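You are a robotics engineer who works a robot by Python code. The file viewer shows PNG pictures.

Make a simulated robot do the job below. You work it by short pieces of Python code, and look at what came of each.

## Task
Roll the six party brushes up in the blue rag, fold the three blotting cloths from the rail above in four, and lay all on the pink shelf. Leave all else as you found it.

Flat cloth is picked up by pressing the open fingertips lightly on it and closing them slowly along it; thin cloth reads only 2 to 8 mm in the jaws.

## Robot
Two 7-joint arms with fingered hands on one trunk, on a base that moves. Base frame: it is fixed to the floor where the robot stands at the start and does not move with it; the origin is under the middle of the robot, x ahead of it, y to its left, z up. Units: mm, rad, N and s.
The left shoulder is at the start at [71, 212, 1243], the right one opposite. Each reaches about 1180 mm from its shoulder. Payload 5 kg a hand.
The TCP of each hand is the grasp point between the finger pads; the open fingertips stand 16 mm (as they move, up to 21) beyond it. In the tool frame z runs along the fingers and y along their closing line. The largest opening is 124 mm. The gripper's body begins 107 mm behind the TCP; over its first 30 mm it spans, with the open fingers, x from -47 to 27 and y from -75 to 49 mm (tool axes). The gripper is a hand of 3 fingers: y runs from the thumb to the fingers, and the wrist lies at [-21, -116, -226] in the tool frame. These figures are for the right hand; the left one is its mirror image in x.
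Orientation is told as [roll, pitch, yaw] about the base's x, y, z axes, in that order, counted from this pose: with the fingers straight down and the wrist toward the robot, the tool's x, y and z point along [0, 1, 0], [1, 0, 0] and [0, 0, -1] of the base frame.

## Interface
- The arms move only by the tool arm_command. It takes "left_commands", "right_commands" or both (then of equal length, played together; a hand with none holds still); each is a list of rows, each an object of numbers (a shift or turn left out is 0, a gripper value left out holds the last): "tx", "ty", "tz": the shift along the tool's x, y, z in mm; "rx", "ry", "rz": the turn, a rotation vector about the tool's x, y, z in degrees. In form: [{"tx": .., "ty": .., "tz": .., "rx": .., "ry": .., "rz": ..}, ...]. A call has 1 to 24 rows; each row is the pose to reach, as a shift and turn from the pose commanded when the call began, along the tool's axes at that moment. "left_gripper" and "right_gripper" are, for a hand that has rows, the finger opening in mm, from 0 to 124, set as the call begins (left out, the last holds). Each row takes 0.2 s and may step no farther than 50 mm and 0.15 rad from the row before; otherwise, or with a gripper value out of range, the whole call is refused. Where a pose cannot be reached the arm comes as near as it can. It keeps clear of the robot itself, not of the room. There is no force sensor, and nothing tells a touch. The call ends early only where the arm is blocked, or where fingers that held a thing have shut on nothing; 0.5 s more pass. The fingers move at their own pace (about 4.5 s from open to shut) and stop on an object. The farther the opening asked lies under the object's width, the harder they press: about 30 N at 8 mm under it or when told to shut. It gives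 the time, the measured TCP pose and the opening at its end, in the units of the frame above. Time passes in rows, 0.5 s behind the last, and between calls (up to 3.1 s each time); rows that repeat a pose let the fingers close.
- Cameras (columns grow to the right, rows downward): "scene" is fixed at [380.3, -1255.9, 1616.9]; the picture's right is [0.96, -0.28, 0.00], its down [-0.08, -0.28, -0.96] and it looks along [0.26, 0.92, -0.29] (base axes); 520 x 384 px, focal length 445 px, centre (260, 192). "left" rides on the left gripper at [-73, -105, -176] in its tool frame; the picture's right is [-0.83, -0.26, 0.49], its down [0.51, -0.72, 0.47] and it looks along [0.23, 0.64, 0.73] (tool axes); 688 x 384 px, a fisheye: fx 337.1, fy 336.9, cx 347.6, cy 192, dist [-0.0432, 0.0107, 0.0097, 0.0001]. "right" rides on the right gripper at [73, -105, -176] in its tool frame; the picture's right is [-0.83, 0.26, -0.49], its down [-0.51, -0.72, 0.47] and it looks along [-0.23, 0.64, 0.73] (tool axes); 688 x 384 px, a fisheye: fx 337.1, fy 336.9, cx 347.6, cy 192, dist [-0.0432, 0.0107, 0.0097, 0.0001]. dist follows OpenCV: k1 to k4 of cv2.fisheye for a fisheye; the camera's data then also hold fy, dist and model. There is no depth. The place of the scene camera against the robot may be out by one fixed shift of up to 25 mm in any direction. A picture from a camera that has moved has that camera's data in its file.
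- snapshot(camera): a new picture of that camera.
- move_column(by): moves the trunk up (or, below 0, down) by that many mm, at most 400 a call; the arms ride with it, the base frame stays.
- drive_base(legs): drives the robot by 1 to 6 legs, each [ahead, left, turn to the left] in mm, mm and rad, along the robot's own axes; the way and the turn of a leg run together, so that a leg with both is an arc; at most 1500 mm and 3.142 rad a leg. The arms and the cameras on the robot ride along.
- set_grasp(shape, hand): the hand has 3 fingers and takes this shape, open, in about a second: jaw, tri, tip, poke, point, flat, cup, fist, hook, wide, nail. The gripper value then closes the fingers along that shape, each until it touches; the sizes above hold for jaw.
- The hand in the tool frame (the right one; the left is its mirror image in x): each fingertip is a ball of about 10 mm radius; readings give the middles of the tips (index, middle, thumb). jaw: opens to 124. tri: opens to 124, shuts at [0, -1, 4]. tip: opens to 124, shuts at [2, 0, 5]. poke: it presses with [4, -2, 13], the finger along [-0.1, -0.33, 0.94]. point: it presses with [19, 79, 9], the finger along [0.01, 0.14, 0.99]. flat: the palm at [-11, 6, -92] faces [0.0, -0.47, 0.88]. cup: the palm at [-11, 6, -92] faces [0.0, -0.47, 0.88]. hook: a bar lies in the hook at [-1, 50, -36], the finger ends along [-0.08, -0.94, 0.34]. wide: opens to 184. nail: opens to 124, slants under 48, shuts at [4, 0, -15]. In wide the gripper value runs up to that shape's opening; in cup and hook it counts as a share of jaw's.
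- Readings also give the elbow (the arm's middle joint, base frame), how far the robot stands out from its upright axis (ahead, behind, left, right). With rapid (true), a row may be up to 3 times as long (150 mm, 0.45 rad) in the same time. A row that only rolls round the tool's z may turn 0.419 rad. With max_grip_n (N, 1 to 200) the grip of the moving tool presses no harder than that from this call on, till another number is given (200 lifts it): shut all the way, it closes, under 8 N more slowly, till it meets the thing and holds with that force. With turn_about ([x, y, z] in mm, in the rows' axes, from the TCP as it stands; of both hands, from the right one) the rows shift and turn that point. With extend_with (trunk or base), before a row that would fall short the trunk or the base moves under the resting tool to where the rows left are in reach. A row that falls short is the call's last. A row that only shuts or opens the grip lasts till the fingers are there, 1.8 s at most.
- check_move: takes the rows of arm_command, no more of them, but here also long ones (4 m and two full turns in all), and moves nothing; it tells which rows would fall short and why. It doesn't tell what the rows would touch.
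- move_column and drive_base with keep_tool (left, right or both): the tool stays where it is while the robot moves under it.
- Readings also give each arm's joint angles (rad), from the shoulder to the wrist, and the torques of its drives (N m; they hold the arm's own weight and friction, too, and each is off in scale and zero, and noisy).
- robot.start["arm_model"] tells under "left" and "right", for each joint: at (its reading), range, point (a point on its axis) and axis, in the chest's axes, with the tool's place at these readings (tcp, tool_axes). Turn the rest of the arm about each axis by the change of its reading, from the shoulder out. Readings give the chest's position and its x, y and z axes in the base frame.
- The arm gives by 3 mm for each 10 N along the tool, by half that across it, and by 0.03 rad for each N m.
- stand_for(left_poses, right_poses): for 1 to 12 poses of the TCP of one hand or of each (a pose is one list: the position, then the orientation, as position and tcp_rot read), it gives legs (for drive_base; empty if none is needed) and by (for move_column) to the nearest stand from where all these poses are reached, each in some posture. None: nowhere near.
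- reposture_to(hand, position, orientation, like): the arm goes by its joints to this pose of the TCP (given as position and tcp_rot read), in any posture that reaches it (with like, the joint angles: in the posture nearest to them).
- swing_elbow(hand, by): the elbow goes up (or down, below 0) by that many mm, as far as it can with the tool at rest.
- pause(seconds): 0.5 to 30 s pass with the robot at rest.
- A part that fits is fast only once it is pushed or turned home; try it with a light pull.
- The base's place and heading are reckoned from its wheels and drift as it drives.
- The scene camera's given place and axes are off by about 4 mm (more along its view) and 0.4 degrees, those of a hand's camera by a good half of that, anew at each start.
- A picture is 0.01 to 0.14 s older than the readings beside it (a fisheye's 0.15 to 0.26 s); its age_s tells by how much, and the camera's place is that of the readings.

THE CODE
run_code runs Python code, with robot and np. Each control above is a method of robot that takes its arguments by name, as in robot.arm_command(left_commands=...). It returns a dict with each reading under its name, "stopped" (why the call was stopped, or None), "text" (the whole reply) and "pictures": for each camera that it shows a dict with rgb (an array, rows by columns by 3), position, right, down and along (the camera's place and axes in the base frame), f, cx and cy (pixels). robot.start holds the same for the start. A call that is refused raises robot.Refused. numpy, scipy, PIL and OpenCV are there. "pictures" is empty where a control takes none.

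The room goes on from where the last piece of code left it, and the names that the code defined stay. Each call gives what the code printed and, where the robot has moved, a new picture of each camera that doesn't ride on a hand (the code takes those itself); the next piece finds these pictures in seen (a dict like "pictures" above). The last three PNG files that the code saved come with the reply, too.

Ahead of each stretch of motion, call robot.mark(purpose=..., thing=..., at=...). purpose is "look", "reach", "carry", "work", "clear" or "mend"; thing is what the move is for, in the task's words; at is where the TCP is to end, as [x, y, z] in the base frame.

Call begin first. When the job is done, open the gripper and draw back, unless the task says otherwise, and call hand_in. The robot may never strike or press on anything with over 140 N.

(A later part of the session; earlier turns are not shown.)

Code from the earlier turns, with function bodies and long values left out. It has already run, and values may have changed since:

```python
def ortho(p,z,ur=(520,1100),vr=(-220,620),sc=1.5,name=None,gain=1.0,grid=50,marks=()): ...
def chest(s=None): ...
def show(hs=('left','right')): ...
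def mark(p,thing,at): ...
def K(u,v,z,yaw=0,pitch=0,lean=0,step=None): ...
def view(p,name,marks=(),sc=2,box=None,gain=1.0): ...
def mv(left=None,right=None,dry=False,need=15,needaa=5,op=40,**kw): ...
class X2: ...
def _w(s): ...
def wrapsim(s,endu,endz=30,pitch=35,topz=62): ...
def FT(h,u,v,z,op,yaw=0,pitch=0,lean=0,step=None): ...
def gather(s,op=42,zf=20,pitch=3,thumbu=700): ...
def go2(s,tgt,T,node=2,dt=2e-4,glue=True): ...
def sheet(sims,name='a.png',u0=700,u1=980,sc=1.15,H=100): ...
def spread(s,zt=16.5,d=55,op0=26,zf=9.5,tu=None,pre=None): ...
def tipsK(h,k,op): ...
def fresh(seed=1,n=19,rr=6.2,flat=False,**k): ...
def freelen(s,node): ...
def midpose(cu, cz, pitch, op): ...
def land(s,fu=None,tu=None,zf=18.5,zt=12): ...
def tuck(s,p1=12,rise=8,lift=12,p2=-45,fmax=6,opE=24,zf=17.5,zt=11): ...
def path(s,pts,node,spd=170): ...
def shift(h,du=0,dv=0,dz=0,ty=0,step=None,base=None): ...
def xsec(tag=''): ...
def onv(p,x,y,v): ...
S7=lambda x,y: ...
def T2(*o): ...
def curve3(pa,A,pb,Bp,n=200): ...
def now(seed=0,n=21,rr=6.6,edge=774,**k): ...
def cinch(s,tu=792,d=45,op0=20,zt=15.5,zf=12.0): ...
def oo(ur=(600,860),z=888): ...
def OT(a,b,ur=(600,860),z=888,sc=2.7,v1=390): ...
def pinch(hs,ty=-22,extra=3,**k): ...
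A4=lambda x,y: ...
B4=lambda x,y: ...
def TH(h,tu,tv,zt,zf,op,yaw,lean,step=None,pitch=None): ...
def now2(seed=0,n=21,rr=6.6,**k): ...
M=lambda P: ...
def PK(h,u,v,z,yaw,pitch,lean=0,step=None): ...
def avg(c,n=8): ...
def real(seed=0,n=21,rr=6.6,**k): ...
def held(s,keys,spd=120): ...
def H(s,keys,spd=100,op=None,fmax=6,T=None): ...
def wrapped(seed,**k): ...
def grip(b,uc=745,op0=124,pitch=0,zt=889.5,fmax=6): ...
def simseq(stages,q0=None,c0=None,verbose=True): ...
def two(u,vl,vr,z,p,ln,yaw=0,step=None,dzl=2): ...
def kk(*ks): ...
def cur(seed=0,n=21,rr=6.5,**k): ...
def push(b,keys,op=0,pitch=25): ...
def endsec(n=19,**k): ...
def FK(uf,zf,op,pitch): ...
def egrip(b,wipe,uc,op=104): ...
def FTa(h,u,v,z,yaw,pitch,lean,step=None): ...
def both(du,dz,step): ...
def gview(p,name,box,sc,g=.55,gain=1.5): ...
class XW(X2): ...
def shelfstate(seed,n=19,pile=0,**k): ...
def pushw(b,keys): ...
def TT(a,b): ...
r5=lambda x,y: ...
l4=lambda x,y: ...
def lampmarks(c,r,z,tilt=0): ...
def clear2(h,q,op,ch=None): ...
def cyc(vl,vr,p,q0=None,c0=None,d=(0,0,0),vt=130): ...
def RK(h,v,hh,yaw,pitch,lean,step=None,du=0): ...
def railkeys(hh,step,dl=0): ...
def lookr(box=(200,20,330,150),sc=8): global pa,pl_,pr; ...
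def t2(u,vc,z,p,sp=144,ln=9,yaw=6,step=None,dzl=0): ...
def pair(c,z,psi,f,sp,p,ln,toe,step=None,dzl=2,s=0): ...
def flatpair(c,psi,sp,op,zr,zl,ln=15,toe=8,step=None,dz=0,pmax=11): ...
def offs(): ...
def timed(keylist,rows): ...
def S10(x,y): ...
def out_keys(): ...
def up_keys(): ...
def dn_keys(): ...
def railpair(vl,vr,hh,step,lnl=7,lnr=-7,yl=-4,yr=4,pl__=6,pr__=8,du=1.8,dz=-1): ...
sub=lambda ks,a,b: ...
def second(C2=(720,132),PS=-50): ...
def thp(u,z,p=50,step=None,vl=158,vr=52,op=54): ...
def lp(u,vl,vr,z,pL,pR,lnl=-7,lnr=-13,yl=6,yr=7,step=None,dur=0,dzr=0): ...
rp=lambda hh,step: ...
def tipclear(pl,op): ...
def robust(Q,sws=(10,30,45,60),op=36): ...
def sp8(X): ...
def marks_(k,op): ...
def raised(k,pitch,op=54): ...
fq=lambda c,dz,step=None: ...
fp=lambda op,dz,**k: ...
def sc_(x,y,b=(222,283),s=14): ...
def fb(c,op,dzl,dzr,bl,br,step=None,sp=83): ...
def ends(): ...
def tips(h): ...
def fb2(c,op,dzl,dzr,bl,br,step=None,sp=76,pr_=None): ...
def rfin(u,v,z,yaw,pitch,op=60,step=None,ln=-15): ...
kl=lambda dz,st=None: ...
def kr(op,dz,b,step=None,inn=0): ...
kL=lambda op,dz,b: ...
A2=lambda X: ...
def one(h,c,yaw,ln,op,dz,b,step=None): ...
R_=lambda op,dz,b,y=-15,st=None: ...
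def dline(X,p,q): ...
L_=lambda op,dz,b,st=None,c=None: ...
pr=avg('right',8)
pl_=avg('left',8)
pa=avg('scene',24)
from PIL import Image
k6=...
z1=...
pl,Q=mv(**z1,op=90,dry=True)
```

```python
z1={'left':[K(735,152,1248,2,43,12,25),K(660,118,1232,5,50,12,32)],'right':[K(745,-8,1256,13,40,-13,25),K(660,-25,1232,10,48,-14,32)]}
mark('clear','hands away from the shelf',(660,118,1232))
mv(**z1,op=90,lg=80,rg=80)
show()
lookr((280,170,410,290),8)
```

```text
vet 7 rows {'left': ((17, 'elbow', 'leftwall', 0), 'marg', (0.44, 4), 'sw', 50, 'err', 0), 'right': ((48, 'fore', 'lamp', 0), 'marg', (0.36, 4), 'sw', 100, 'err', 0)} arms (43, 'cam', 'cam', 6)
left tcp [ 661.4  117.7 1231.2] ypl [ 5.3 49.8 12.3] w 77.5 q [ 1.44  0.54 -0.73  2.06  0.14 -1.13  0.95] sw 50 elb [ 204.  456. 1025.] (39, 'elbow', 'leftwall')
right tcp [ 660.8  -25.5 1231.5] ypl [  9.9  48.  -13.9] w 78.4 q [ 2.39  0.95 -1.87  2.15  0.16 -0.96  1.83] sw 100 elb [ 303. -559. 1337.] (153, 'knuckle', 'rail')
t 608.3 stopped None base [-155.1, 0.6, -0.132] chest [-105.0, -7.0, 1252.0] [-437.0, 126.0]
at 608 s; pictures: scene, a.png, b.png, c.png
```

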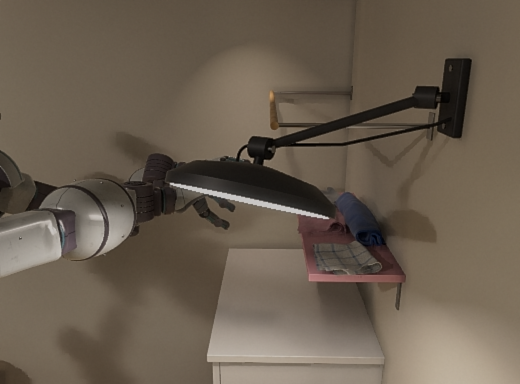

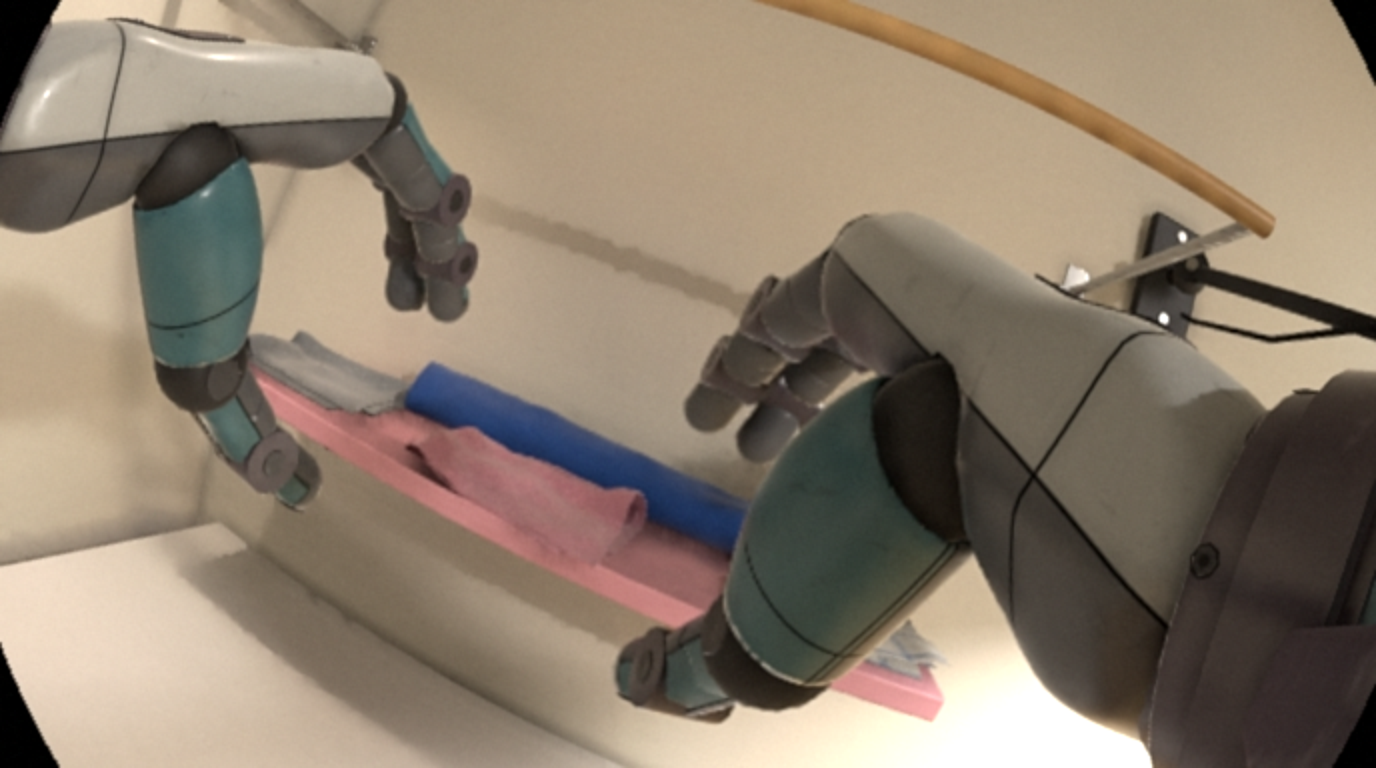

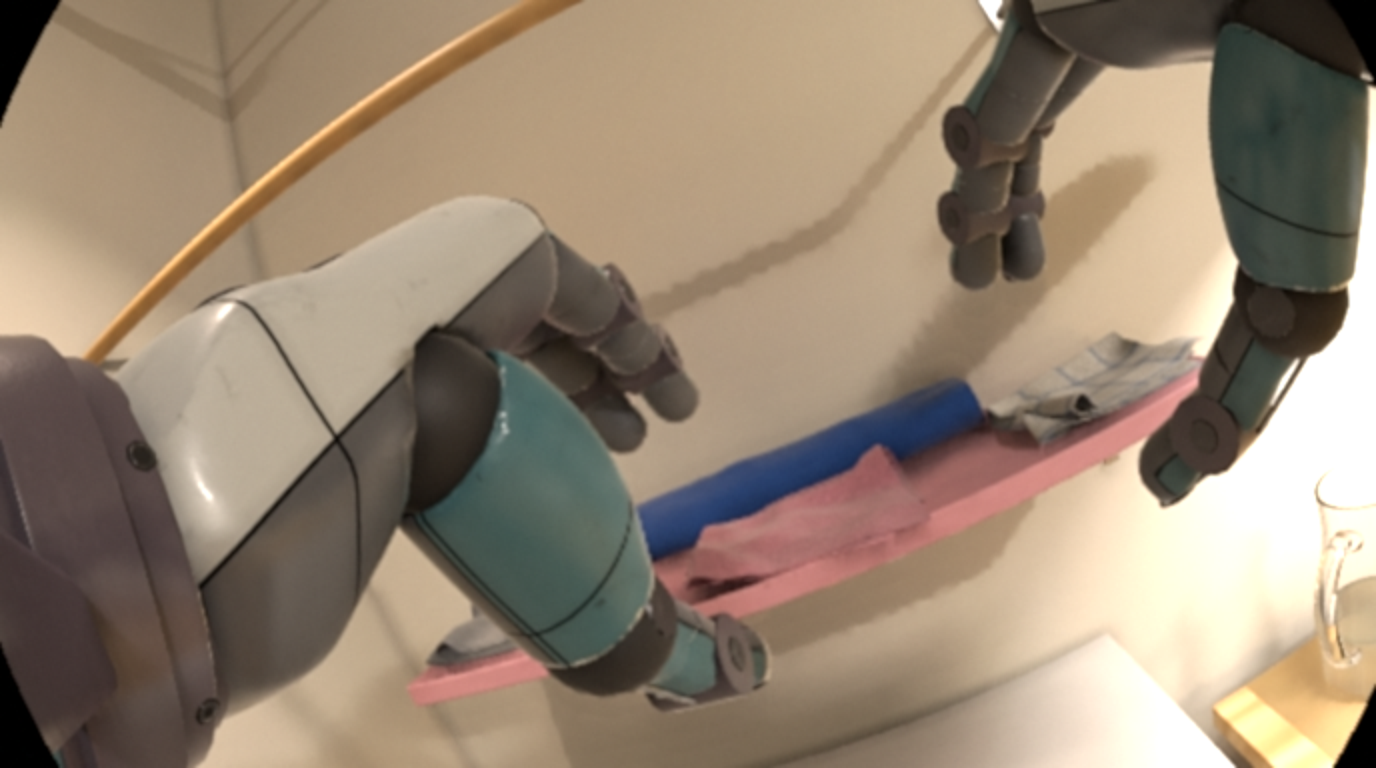

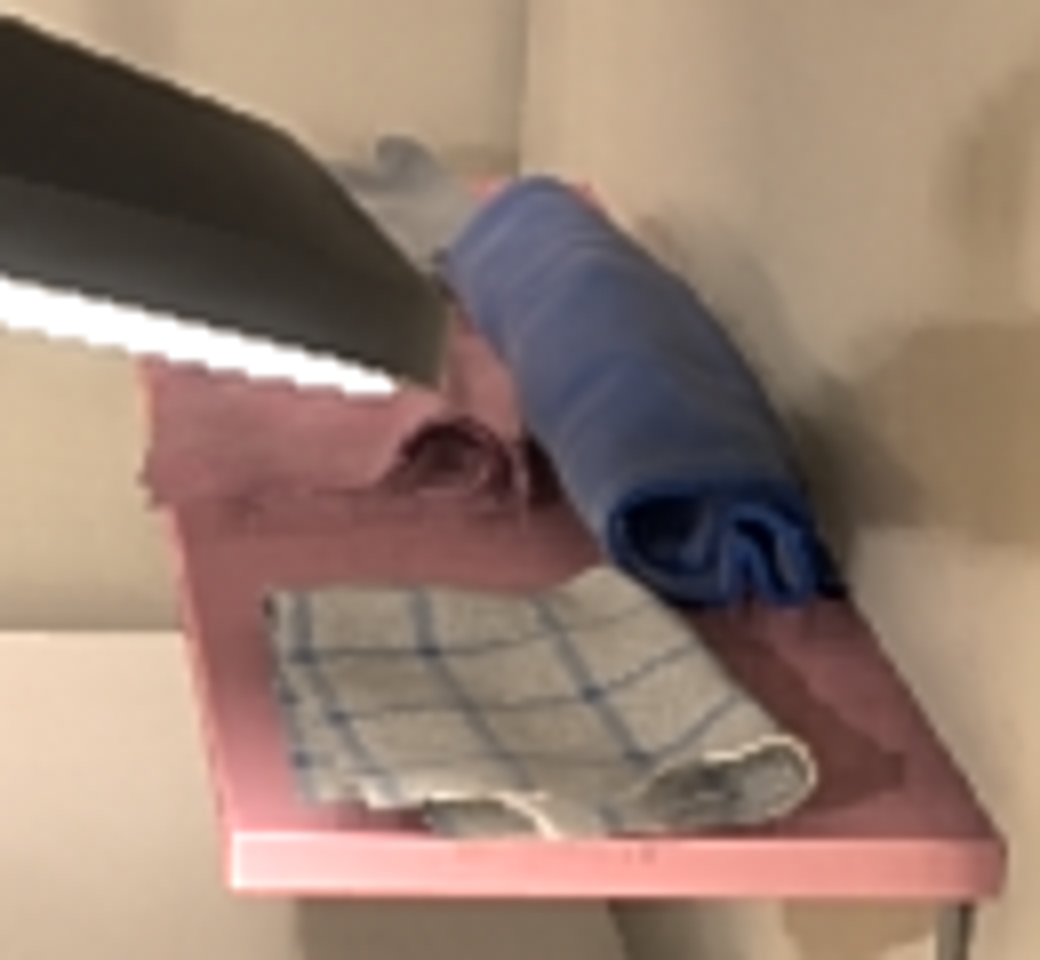

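```python
s0=robot.start['pictures']['scene']['rgb'];s1=pa['rgb']
im=np.concatenate([np.clip(np.array(s0,float)*1.5,0,255),np.clip(np.array(s1,float)*1.5,0,255)],1).astype(np.uint8)
Image.fromarray(im).resize((1560,576),Image.BICUBIC).save('a.png')
```

```text
at 608 s; pictures: a.png
```

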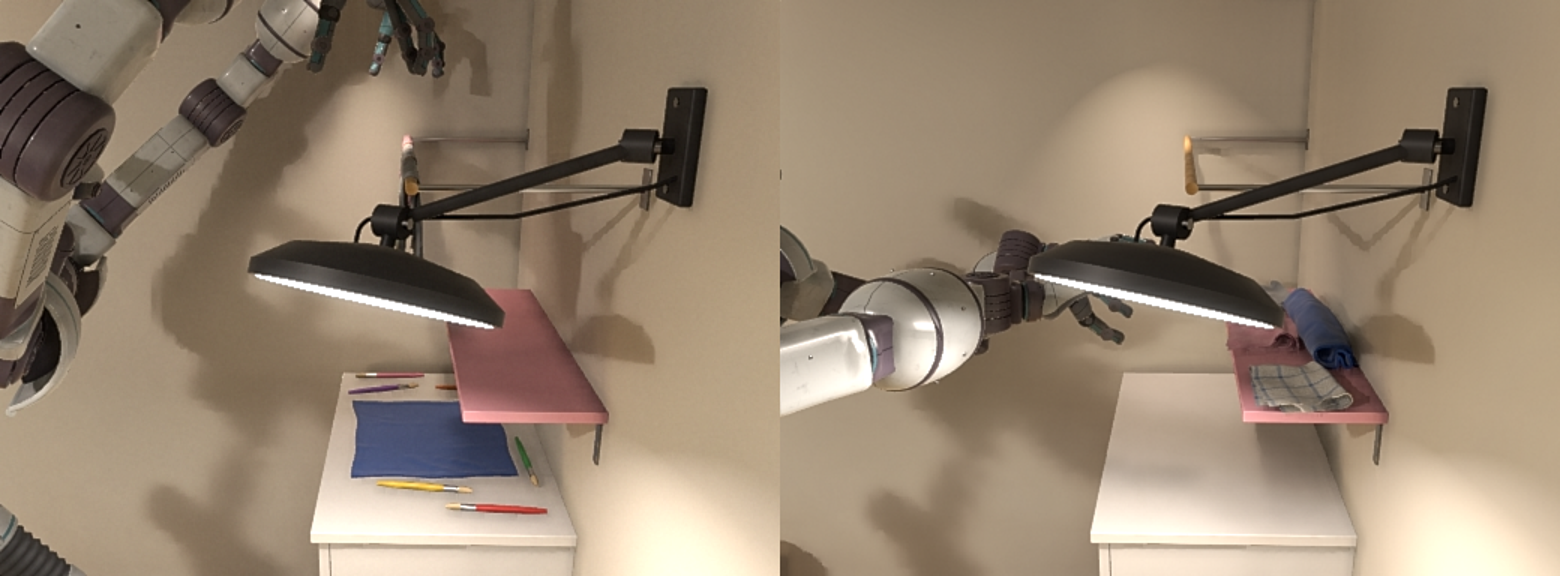

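Request:
hand_in()

```text
Handed in.
```

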